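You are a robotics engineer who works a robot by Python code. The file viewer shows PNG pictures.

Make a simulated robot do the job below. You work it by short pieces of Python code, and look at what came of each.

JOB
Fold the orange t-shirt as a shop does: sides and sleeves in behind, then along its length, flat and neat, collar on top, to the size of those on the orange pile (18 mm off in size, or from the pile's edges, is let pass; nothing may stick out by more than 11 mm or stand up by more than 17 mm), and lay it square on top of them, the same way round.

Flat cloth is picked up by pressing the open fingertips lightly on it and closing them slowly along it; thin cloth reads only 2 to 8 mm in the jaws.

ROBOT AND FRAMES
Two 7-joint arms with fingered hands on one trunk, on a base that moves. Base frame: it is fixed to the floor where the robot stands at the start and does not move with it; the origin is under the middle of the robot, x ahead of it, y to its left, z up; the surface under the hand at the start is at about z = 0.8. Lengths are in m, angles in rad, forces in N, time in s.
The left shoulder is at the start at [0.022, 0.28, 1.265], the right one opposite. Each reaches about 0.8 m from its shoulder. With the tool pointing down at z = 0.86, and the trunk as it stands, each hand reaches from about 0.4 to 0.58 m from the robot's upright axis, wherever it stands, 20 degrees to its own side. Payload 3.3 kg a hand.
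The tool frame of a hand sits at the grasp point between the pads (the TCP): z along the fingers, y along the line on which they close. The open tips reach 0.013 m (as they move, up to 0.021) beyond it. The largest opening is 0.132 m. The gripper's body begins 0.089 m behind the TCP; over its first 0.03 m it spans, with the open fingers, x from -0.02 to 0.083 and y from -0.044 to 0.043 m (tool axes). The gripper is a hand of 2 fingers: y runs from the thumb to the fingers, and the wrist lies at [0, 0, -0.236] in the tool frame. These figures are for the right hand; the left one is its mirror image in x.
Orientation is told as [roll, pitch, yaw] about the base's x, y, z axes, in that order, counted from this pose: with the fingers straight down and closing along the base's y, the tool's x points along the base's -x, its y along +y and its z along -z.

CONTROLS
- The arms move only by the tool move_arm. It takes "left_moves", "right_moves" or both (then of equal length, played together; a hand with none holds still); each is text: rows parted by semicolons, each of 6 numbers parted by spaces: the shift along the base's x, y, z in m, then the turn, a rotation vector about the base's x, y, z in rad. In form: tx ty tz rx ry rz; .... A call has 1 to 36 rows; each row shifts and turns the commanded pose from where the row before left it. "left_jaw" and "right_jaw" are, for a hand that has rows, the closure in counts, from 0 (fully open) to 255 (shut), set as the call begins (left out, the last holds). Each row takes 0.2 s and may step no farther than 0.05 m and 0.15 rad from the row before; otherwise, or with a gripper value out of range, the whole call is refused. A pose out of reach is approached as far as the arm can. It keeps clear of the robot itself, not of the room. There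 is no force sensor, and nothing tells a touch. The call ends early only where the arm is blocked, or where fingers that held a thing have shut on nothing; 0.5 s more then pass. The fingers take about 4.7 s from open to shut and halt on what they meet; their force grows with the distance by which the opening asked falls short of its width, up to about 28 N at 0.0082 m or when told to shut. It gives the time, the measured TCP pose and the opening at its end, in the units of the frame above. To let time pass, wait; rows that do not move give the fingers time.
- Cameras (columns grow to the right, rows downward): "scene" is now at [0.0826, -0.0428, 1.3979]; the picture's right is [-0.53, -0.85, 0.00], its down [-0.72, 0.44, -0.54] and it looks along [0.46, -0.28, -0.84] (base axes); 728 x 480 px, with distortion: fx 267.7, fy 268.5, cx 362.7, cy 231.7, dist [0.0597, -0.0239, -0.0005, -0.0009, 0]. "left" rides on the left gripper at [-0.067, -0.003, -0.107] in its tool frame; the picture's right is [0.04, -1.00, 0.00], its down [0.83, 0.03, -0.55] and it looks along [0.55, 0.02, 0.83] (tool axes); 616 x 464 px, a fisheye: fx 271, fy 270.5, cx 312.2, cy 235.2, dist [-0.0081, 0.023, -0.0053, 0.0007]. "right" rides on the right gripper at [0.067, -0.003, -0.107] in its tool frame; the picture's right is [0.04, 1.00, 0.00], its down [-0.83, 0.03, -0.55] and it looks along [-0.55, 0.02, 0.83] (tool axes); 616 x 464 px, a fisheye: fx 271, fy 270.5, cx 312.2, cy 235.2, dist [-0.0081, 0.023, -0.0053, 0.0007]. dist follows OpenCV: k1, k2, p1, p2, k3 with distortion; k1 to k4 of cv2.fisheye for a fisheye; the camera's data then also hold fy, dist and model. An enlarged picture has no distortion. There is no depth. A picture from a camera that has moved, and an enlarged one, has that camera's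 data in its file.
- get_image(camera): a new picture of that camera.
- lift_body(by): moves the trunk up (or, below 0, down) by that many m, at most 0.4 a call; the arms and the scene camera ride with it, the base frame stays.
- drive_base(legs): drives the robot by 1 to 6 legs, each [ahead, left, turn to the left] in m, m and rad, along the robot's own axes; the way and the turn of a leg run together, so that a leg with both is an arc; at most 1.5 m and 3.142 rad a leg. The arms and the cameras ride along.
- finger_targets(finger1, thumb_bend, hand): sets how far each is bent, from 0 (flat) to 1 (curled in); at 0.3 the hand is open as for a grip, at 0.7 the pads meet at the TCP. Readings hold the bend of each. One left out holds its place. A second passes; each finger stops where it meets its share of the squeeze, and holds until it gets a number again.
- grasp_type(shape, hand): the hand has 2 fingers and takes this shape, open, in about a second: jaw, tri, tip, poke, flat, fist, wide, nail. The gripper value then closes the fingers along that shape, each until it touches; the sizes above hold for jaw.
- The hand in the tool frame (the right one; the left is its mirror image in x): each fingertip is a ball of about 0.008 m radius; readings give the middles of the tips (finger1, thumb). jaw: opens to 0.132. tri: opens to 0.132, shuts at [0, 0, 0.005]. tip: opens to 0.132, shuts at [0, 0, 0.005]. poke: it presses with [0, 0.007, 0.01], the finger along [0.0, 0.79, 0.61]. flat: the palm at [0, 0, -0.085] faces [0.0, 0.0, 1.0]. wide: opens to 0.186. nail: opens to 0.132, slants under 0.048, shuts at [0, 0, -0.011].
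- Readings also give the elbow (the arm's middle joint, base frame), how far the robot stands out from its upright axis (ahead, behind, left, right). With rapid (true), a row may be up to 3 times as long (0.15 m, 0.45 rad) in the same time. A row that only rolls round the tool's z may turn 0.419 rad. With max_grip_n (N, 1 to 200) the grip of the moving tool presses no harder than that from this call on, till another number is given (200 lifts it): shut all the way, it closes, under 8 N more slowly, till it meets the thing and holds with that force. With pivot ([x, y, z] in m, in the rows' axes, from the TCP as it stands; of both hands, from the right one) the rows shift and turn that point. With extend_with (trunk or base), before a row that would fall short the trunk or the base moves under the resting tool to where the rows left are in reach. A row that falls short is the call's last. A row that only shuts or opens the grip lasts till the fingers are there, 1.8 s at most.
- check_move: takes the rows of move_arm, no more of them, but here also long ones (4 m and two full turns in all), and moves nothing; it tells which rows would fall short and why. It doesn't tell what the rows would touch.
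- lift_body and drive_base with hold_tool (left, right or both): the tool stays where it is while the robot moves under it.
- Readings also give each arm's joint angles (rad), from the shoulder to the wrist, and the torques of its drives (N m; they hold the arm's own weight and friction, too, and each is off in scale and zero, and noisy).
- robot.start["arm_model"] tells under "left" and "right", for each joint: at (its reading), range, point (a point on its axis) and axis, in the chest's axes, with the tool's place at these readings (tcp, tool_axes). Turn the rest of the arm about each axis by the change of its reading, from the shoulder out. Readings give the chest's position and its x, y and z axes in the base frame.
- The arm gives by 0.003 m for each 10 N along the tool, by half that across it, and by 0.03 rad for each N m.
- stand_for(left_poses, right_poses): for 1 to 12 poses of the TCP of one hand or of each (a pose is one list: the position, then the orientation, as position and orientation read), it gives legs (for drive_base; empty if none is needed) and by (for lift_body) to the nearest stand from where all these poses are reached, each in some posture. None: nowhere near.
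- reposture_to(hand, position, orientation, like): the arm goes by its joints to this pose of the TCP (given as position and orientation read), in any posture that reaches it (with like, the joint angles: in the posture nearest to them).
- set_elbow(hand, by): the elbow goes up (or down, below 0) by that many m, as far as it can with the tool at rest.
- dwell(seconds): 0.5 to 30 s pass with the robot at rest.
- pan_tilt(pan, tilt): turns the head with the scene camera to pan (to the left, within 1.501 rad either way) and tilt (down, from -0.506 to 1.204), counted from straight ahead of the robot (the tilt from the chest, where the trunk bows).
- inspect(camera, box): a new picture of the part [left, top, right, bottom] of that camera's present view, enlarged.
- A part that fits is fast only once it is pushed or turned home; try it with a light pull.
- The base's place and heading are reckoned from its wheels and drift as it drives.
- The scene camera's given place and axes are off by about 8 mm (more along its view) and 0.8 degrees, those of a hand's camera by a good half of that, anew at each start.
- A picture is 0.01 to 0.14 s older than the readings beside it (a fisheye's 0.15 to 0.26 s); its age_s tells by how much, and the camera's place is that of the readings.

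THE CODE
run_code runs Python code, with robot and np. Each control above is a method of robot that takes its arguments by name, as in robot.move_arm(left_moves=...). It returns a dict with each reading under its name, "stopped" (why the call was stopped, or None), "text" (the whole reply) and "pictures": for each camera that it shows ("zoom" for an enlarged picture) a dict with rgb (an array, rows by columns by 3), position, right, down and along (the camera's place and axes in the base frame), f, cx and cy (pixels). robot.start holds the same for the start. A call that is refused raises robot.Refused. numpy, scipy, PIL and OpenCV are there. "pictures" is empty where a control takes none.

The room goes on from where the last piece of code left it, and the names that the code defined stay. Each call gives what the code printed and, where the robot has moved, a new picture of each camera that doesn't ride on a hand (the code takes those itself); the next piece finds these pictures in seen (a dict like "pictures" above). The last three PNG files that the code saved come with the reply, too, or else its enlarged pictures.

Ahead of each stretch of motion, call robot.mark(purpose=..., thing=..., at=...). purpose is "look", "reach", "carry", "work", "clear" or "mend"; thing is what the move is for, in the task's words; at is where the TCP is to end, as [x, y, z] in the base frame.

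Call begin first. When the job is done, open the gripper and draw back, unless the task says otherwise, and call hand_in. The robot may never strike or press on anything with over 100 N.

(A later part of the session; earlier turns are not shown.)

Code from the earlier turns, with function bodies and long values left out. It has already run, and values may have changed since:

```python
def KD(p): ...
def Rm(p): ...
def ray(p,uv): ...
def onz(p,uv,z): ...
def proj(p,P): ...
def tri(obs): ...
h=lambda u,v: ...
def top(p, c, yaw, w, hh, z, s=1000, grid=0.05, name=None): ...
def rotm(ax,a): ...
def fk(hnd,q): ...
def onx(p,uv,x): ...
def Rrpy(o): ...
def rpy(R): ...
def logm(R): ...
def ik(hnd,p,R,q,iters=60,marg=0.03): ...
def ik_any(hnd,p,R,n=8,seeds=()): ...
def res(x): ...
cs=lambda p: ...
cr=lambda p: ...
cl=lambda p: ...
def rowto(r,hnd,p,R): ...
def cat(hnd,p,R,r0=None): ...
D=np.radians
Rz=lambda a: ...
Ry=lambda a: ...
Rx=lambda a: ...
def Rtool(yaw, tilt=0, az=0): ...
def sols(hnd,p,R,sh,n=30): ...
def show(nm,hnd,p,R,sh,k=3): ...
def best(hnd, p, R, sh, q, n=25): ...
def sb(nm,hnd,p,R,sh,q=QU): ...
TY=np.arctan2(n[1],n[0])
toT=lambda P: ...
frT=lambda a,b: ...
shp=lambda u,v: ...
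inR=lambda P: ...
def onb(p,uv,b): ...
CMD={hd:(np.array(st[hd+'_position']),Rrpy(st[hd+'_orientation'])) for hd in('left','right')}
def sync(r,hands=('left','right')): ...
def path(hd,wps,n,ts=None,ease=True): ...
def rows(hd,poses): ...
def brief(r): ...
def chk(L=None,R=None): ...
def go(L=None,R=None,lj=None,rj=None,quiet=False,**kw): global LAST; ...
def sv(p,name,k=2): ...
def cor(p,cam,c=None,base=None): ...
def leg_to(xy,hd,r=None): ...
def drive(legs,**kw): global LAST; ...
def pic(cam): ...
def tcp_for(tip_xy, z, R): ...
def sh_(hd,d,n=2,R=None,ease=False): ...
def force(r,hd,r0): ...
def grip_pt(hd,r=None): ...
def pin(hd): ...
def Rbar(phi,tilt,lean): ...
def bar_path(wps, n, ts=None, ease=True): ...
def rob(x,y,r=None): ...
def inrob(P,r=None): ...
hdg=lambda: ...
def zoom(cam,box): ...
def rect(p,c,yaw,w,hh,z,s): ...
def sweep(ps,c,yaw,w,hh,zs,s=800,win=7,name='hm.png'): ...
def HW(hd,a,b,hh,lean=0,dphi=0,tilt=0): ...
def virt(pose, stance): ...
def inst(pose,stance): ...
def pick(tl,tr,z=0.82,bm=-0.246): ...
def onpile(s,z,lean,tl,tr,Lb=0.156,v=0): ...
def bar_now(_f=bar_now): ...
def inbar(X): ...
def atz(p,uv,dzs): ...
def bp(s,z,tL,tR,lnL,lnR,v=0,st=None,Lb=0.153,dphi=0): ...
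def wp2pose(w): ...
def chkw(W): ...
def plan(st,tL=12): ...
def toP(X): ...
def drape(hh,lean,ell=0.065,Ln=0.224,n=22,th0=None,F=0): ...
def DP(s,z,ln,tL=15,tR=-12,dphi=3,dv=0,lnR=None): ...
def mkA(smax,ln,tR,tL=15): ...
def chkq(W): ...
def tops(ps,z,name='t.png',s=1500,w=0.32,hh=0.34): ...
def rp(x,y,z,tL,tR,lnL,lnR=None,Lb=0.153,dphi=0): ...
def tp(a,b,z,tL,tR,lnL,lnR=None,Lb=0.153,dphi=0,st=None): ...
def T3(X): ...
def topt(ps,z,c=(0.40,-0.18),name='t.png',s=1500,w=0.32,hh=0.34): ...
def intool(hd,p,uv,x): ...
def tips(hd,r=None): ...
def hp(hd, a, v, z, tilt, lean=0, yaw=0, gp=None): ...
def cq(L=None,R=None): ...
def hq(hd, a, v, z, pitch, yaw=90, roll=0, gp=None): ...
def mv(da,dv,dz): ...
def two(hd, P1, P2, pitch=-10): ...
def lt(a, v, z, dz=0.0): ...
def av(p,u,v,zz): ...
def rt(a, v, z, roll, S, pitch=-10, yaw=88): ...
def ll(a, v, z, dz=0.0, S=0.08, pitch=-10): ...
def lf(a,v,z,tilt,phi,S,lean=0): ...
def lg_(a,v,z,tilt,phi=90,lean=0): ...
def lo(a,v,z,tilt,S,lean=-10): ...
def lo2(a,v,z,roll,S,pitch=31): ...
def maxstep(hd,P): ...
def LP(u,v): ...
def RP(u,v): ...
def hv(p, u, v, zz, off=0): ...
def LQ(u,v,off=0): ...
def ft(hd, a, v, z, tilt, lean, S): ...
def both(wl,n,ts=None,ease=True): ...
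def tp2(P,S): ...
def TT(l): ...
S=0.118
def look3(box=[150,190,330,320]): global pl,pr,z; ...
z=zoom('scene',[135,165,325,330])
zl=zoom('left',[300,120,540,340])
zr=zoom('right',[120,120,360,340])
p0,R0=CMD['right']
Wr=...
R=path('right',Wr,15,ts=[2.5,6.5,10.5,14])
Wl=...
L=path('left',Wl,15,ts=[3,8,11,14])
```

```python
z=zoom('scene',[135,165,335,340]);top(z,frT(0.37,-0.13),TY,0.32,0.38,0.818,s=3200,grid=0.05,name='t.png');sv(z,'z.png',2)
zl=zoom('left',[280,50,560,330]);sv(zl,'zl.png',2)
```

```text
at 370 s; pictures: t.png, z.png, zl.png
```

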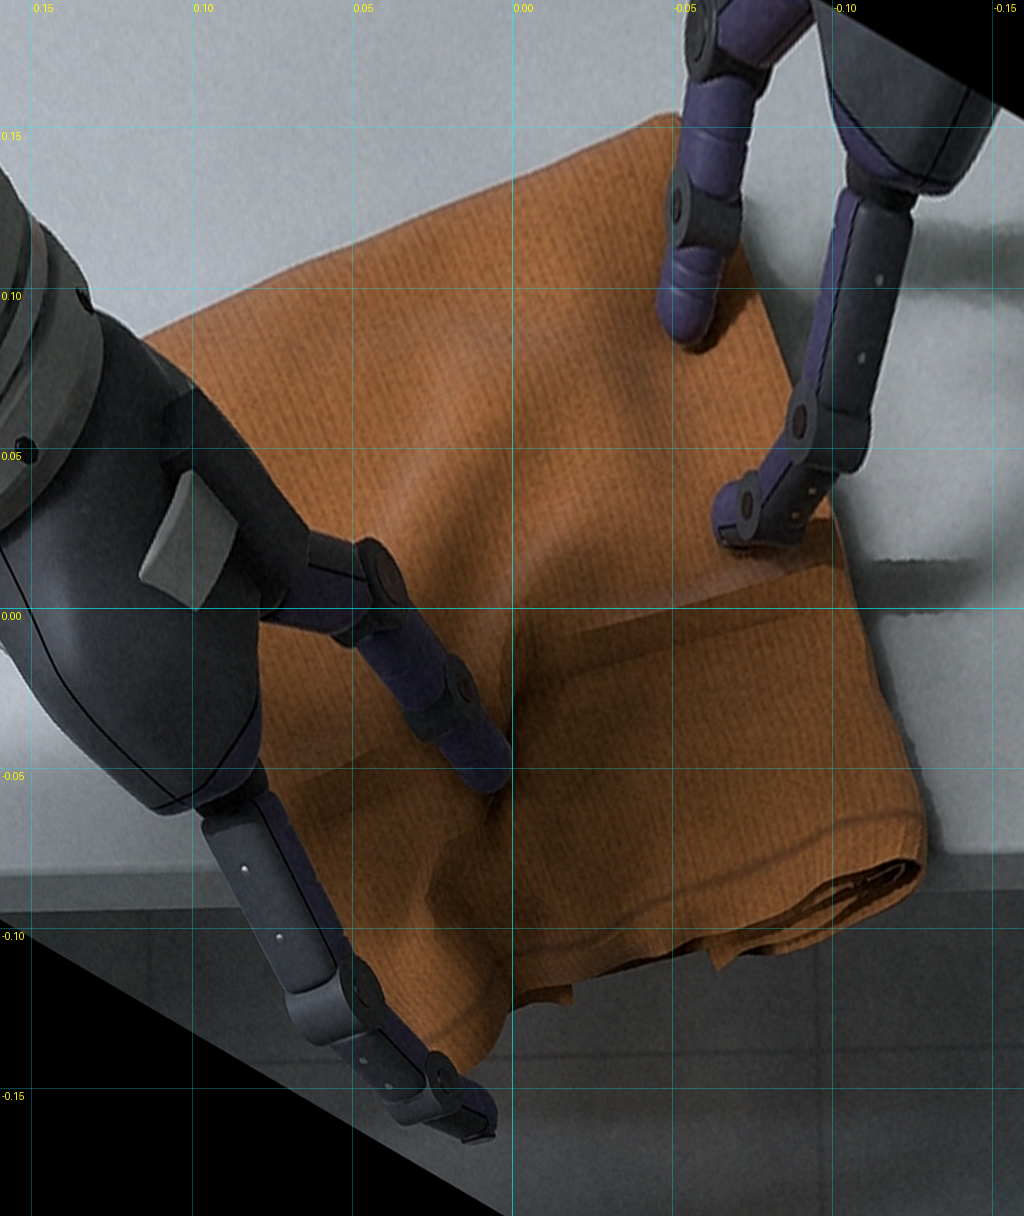

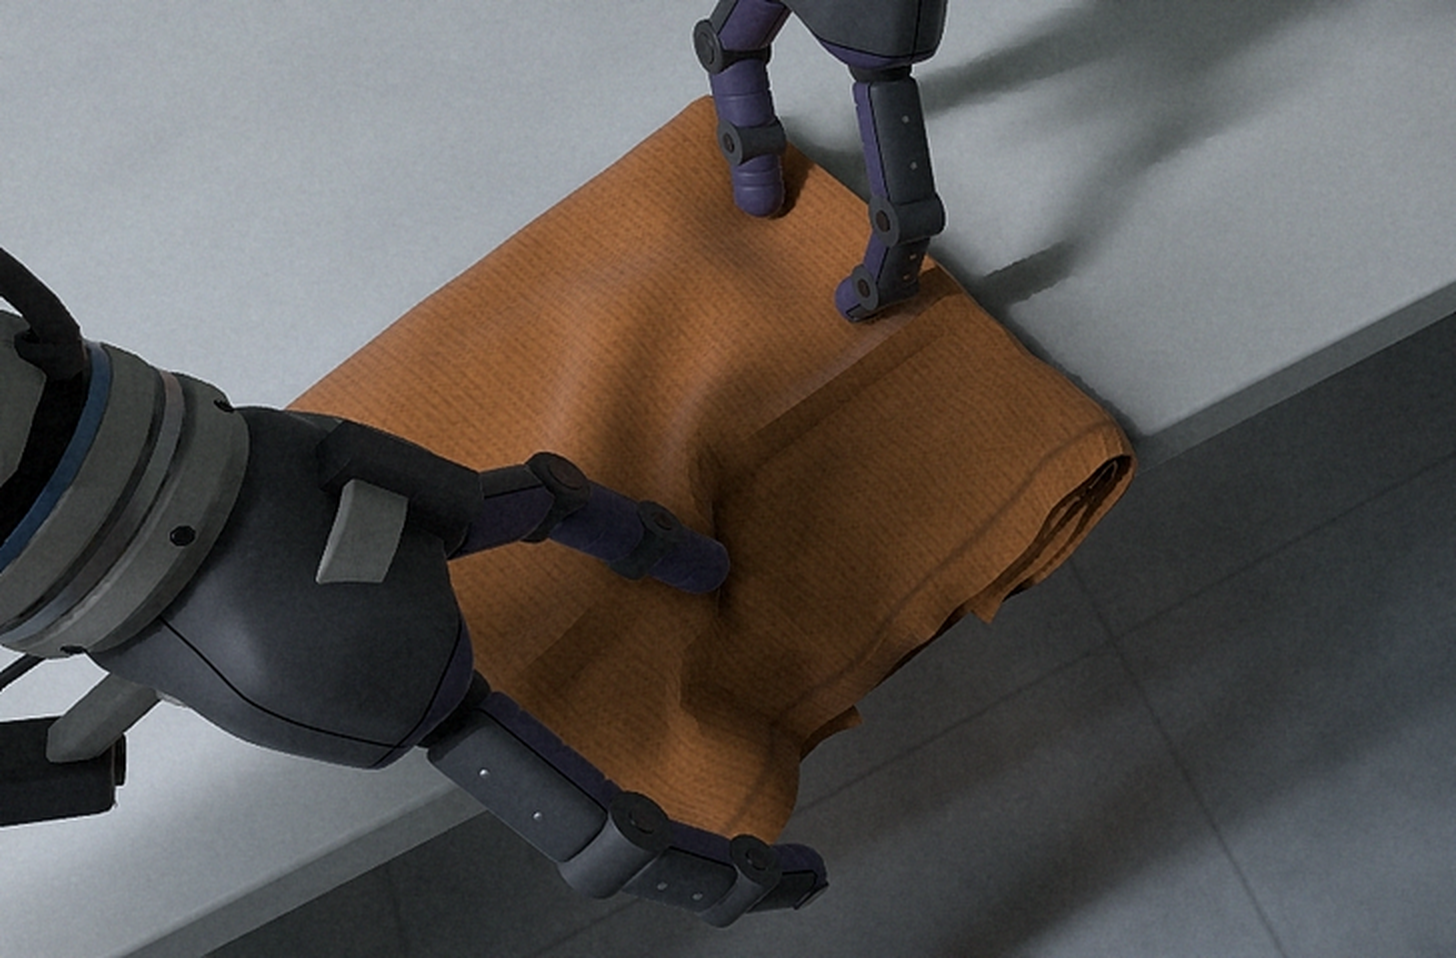

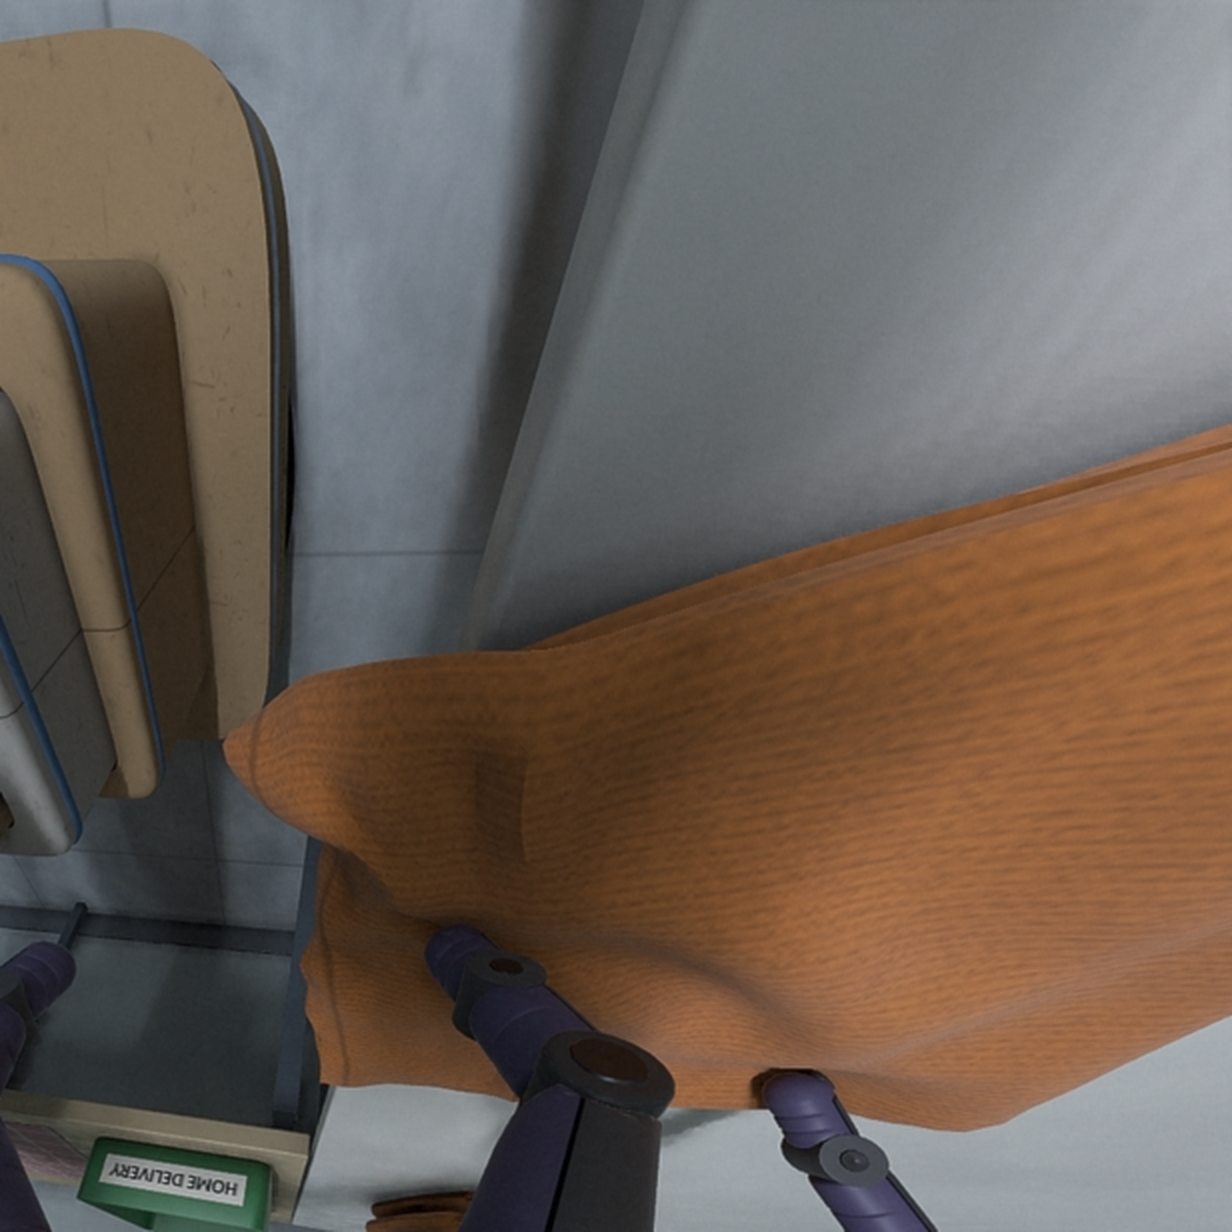

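```python
p0,R0=CMD['left']
Wl=[(p0+np.array([0,0,0.018]),R0),hp('left',0.325,0.088,0.866,24,-4,10),hp('left',0.364,0.112,0.852,24,0,19),hp('left',0.366,0.114,0.8255,24,0,20)]
L=path('left',Wl,14,ts=[2,6,9.5,13])
R=path('right',[hp('right',0.421,-0.013,0.827,-26,0,15),hp('right',0.421,-0.013,0.824,-26,0,15)],14,ts=[11,14])
print(maxstep('left',L),maxstep('right',R),cq(L,R))
for i,(l,r_) in enumerate(zip(L,R)): print(tp2(l,max(0.066,0.118-0.0056*i)),tp2(r_,0.066))
c0=np.array([0.368,0.052]);c1=np.array([0.391,0.042])
def rig(a,v,f,ang=-20):
    t=D(ang*f);M=np.array([[np.cos(t),-np.sin(t)],[np.sin(t),np.cos(t)]]);return c0+(c1-c0)*f+M@(np.array([a,v])-c0)
print(rig(0.366,0.114,1),rig(0.421,-0.013,1))
```

```text
[0.027 0.057] [0.001 0.   ] every row is in reach
([0.314, -0.124, 0.836], [0.198, -0.124, 0.856]) ([0.453, -0.184, 0.827], [0.389, -0.202, 0.827])
([0.311, -0.124, 0.843], [0.201, -0.124, 0.863]) ([0.453, -0.184, 0.827], [0.389, -0.202, 0.827])
([0.309, -0.123, 0.849], [0.204, -0.124, 0.867]) ([0.453, -0.184, 0.827], [0.389, -0.202, 0.827])
([0.318, -0.116, 0.854], [0.218, -0.121, 0.869]) ([0.453, -0.184, 0.827], [0.389, -0.202, 0.827])
([0.337, -0.104, 0.859], [0.242, -0.113, 0.87]) ([0.453, -0.184, 0.827], [0.389, -0.202, 0.827])
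([0.359, -0.091, 0.862], [0.27, -0.104, 0.87]) ([0.453, -0.184, 0.827], [0.389, -0.202, 0.827])
([0.373, -0.08, 0.863], [0.291, -0.096, 0.868]) ([0.453, -0.184, 0.827], [0.389, -0.202, 0.827])
([0.387, -0.069, 0.86], [0.31, -0.088, 0.863]) ([0.453, -0.184, 0.827], [0.389, -0.202, 0.827])
([0.395, -0.06, 0.856], [0.325, -0.081, 0.857]) ([0.453, -0.184, 0.827], [0.389, -0.202, 0.827])
([0.396, -0.057, 0.85], [0.332, -0.079, 0.85]) ([0.453, -0.184, 0.827], [0.389, -0.202, 0.827])
([0.396, -0.056, 0.844], [0.334, -0.078, 0.844]) ([0.453, -0.184, 0.827], [0.389, -0.202, 0.827])
([0.397, -0.055, 0.837], [0.335, -0.077, 0.837]) ([0.453, -0.184, 0.826], [0.389, -0.202, 0.826])
([0.397, -0.055, 0.831], [0.335, -0.077, 0.831]) ([0.453, -0.184, 0.825], [0.389, -0.202, 0.825])
([0.397, -0.055, 0.826], [0.335, -0.077, 0.826]) ([0.453, -0.184, 0.824], [0.389, -0.202, 0.824])
[0.4103 0.1009] [ 0.4186 -0.0372]
at 370 s; pictures: scene
```

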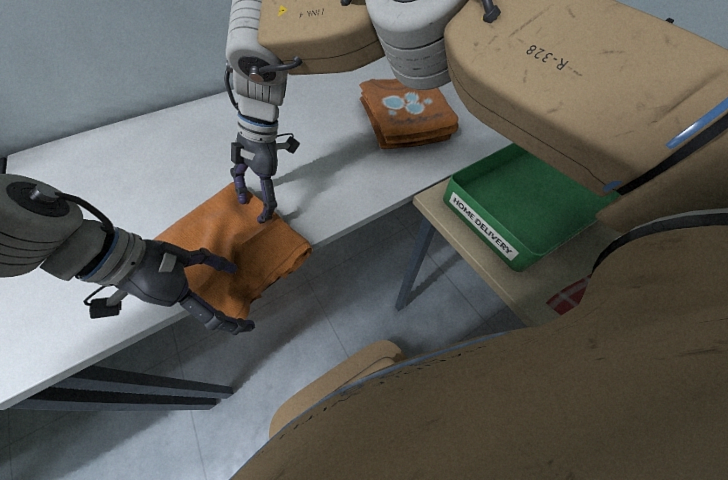

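```python
robot.mark(purpose='mend',thing='orange t-shirt',at=[float(x) for x in L[-1][0]])
r=go(L,R,160,None,quiet=True);print(tips('left'),tips('right'))
def rigrows(fs,zl_,zr_):
    Ls=[];Rs=[]
    for f in fs:
        a,v=rig(0.366,0.114,f);Ls.append(hp('left',a,v,zl_,24,0,20-20*f))
        a,v=rig(0.421,-0.013,f);Rs.append(hp('right',a,v,zr_,-26,0,15-20*f))
    return Ls,Rs
L,R=rigrows([0.08,0.2,0.35,0.5,0.62,0.7],0.8255,0.824)
print(cq(L,R))
r=go(L,R,quiet=True);print(tips('left'),tips('right'))
look3([135,165,335,340]);top(z,frT(0.39,-0.13),TY,0.32,0.38,0.818,s=3200,grid=0.05,name='t.png')
```

```text
[[0.3372, -0.0768, 0.8254], [0.3977, -0.0538, 0.8252]] [[0.3926, -0.2004, 0.8223], [0.4546, -0.1842, 0.8223]]
every row is in reach
[[0.3665, -0.0786, 0.8256], [0.4307, -0.0709, 0.8254]] [[0.3893, -0.212, 0.8226], [0.4534, -0.2113, 0.8226]]
at 375 s; pictures: scene, lr.png, z.png, t.png
```

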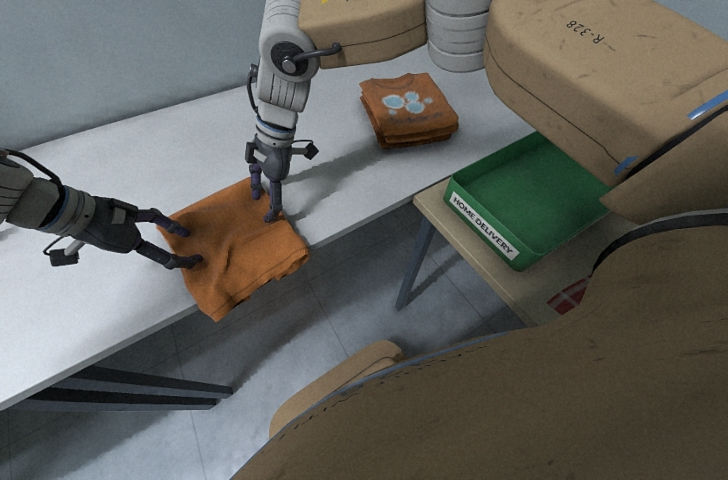

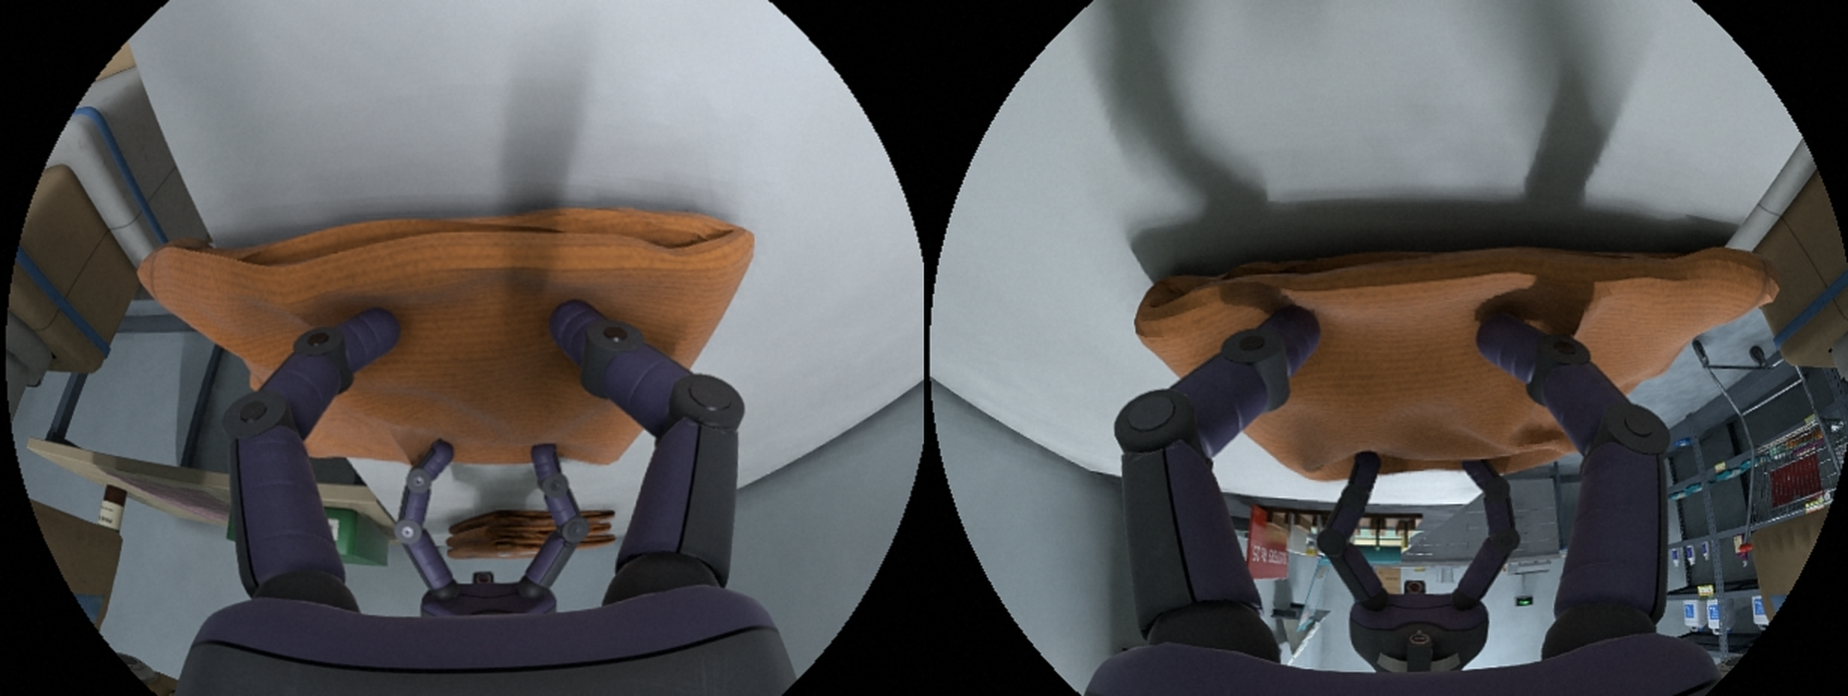

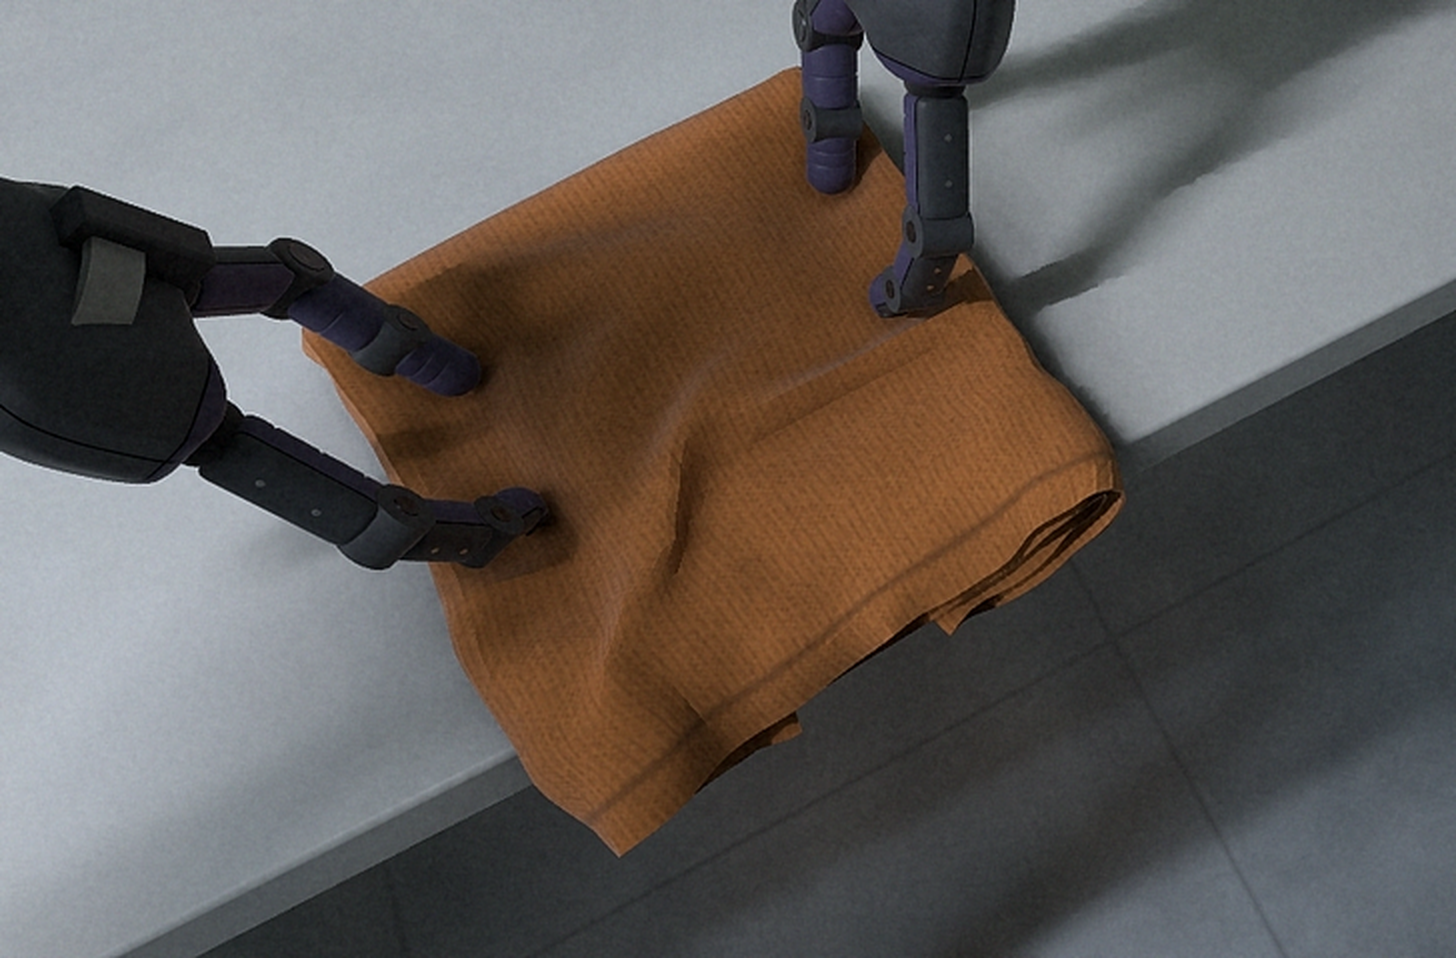

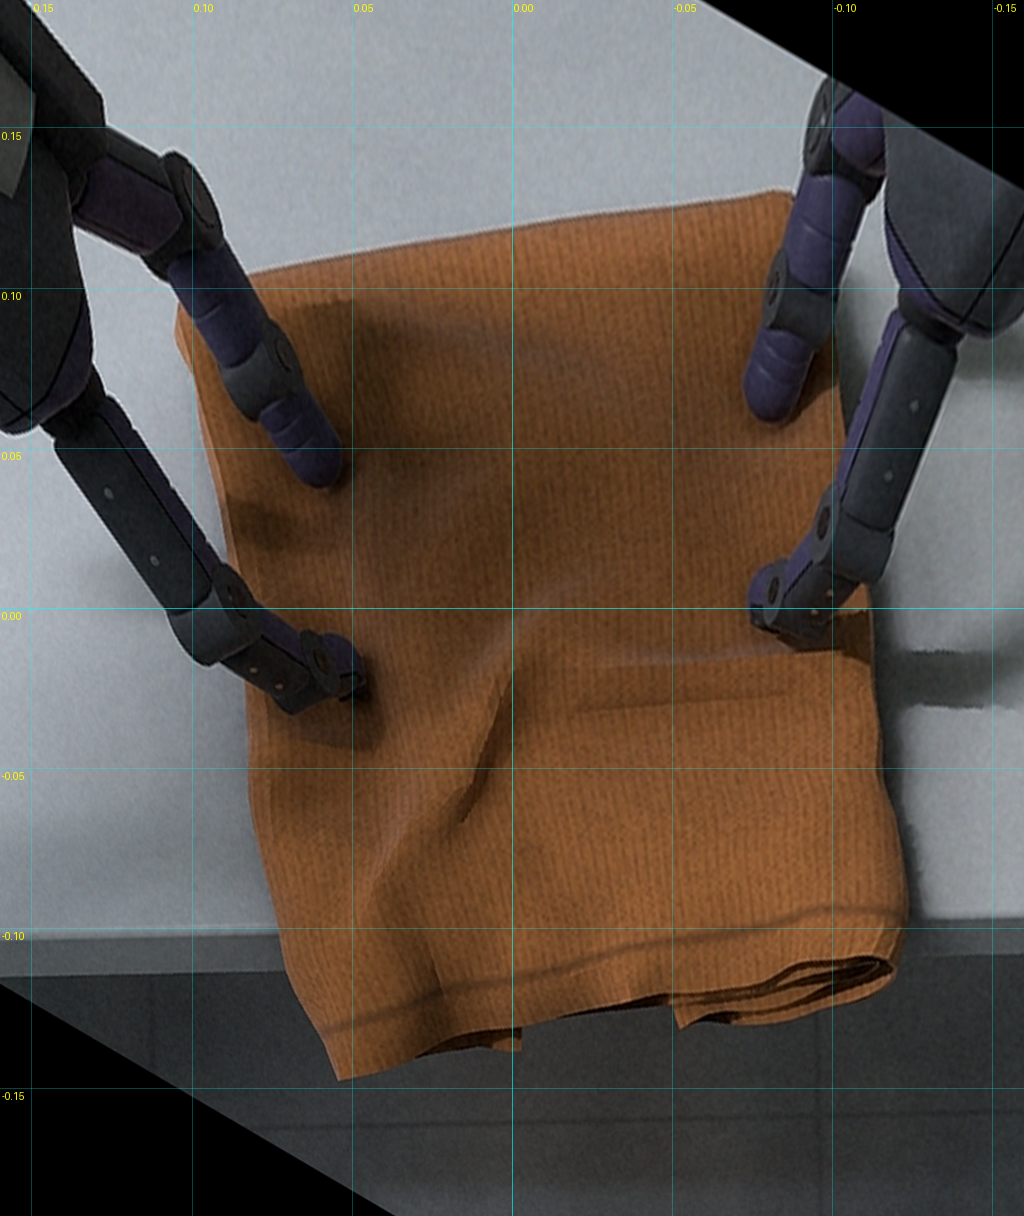

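```python
L,R=rigrows([0.78,0.9,1.02,1.11],0.8255,0.824)
print(cq(L,R))
r=go(L,R,quiet=True);print(tips('left'),tips('right'))
look3([135,165,335,340]);top(z,frT(0.39,-0.13),TY,0.32,0.38,0.818,s=3200,grid=0.05,name='t.png')
```

```text
every row is in reach
[[0.3832, -0.0811, 0.8249], [0.4479, -0.0827, 0.8247]] [[0.3882, -0.2152, 0.8219], [0.4527, -0.2233, 0.8223]]
at 378 s; pictures: scene, lr.png, z.png, t.png
```

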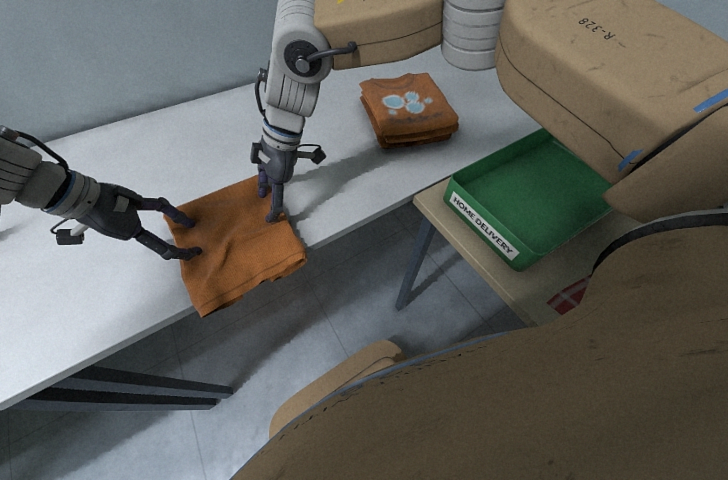

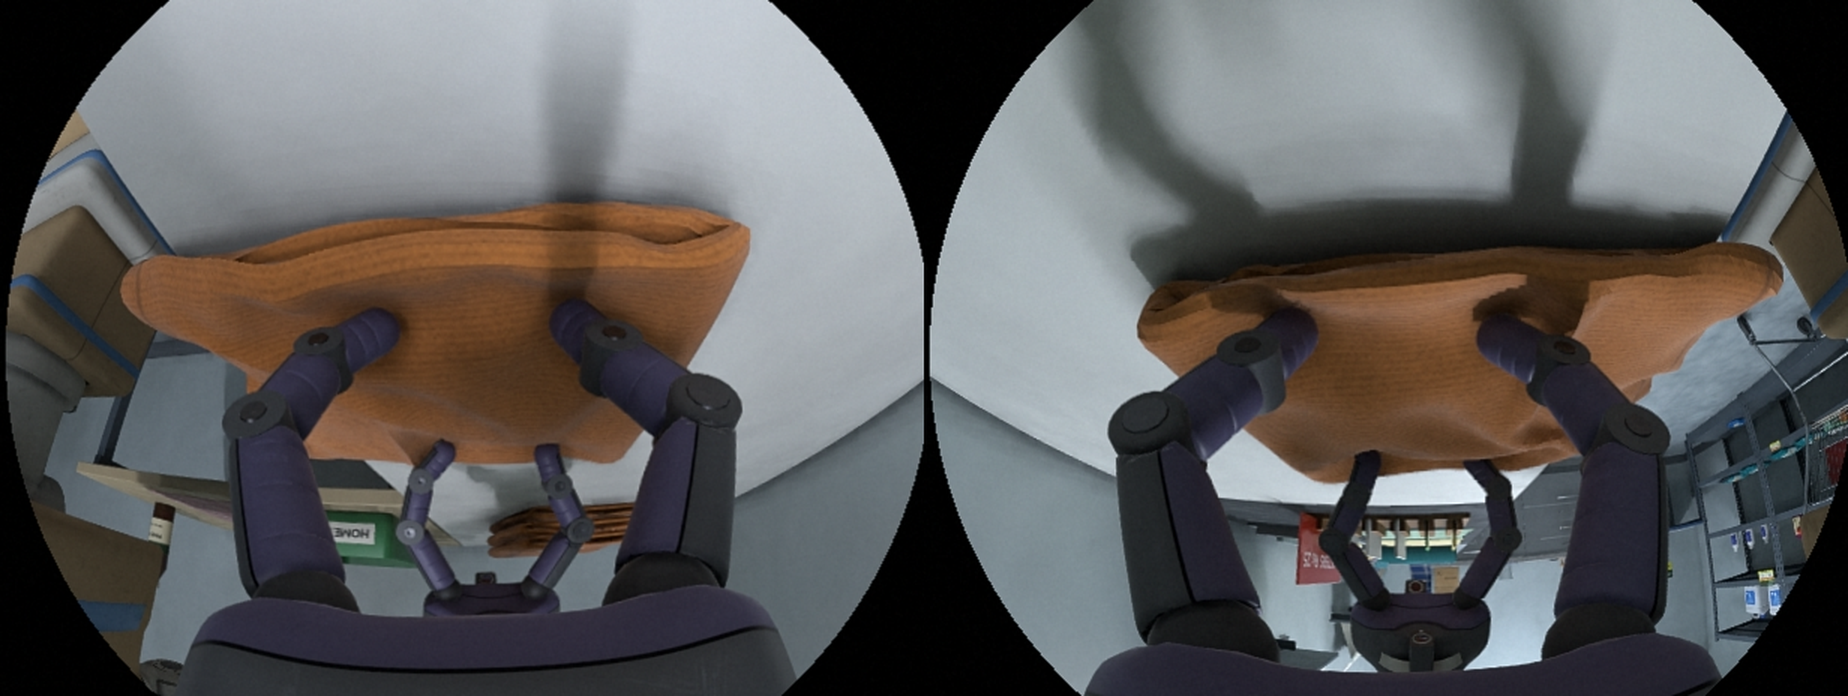

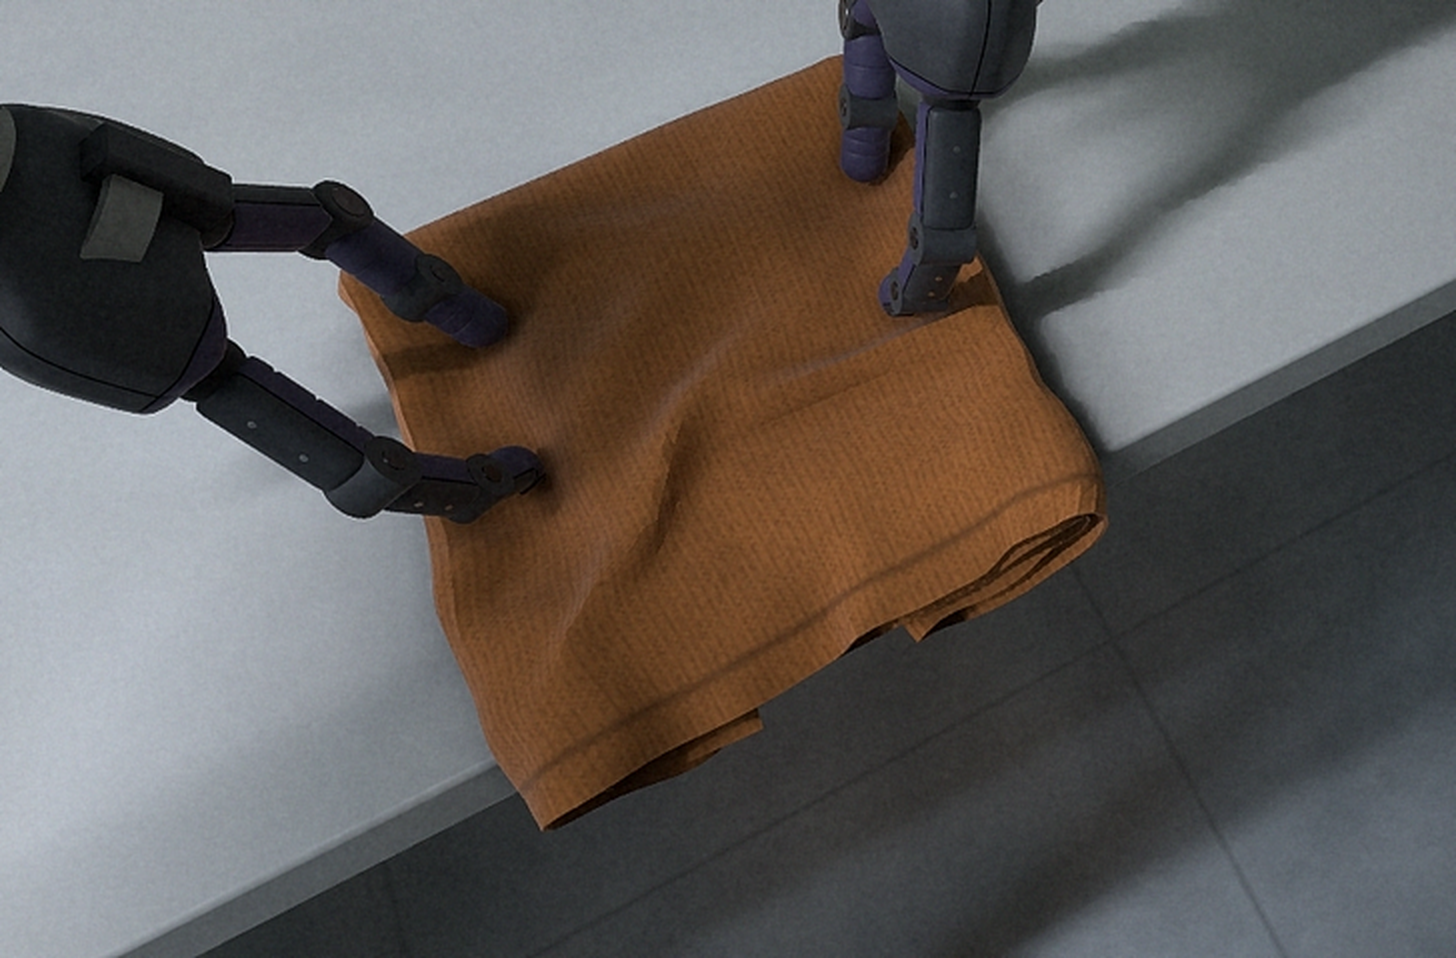

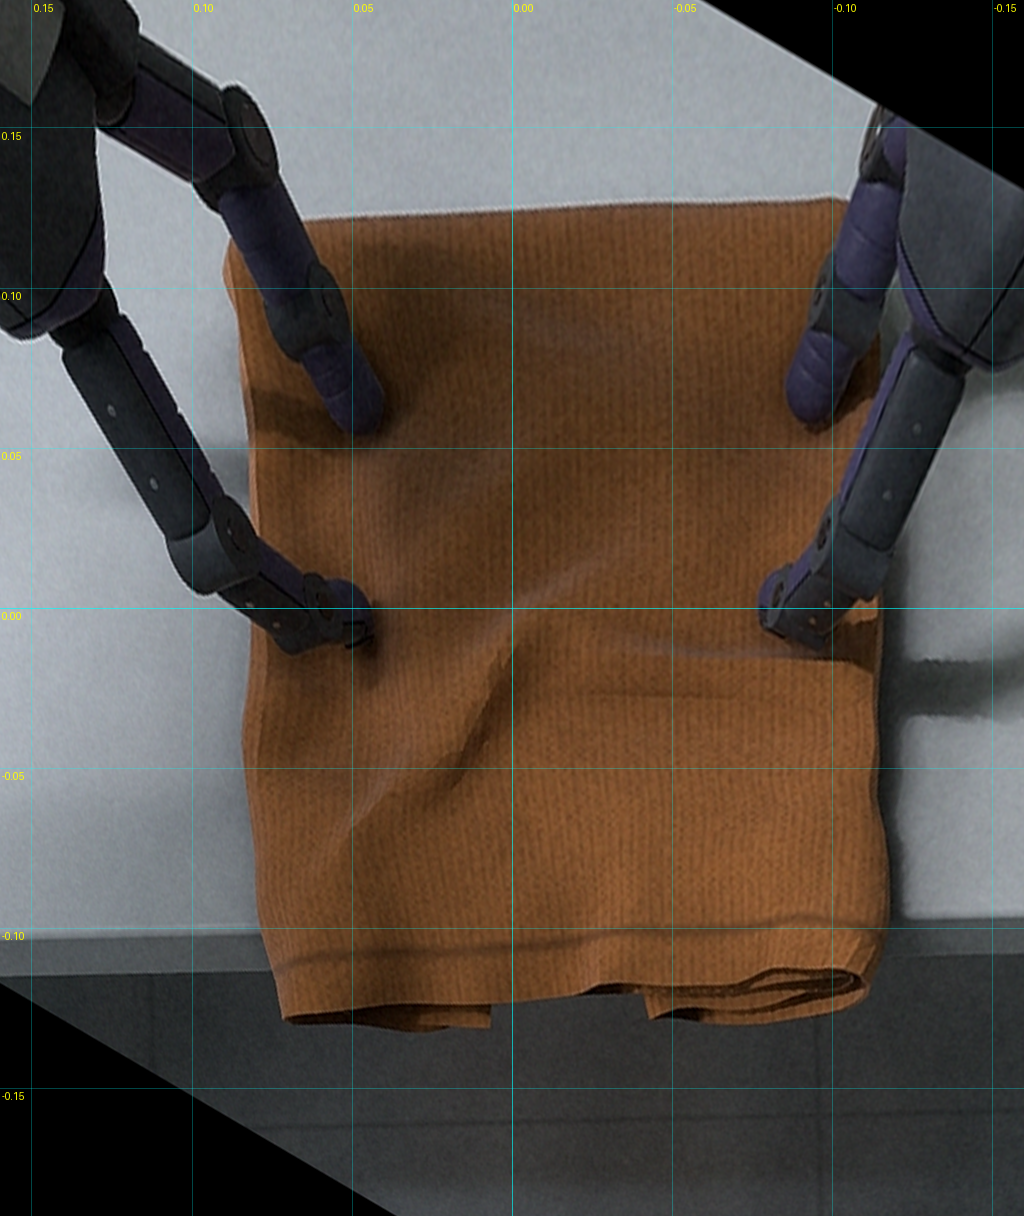

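```python
zl=zoom('left',[60,130,260,330]);sv(zl,'zl.png',2)
zr=zoom('right',[390,130,590,330]);sv(zr,'zr.png',2)
z2=zoom('scene',[185,235,325,325]);sv(z2,'z.png',2)
```

```text
at 378 s; pictures: zl.png, zr.png, z.png
```

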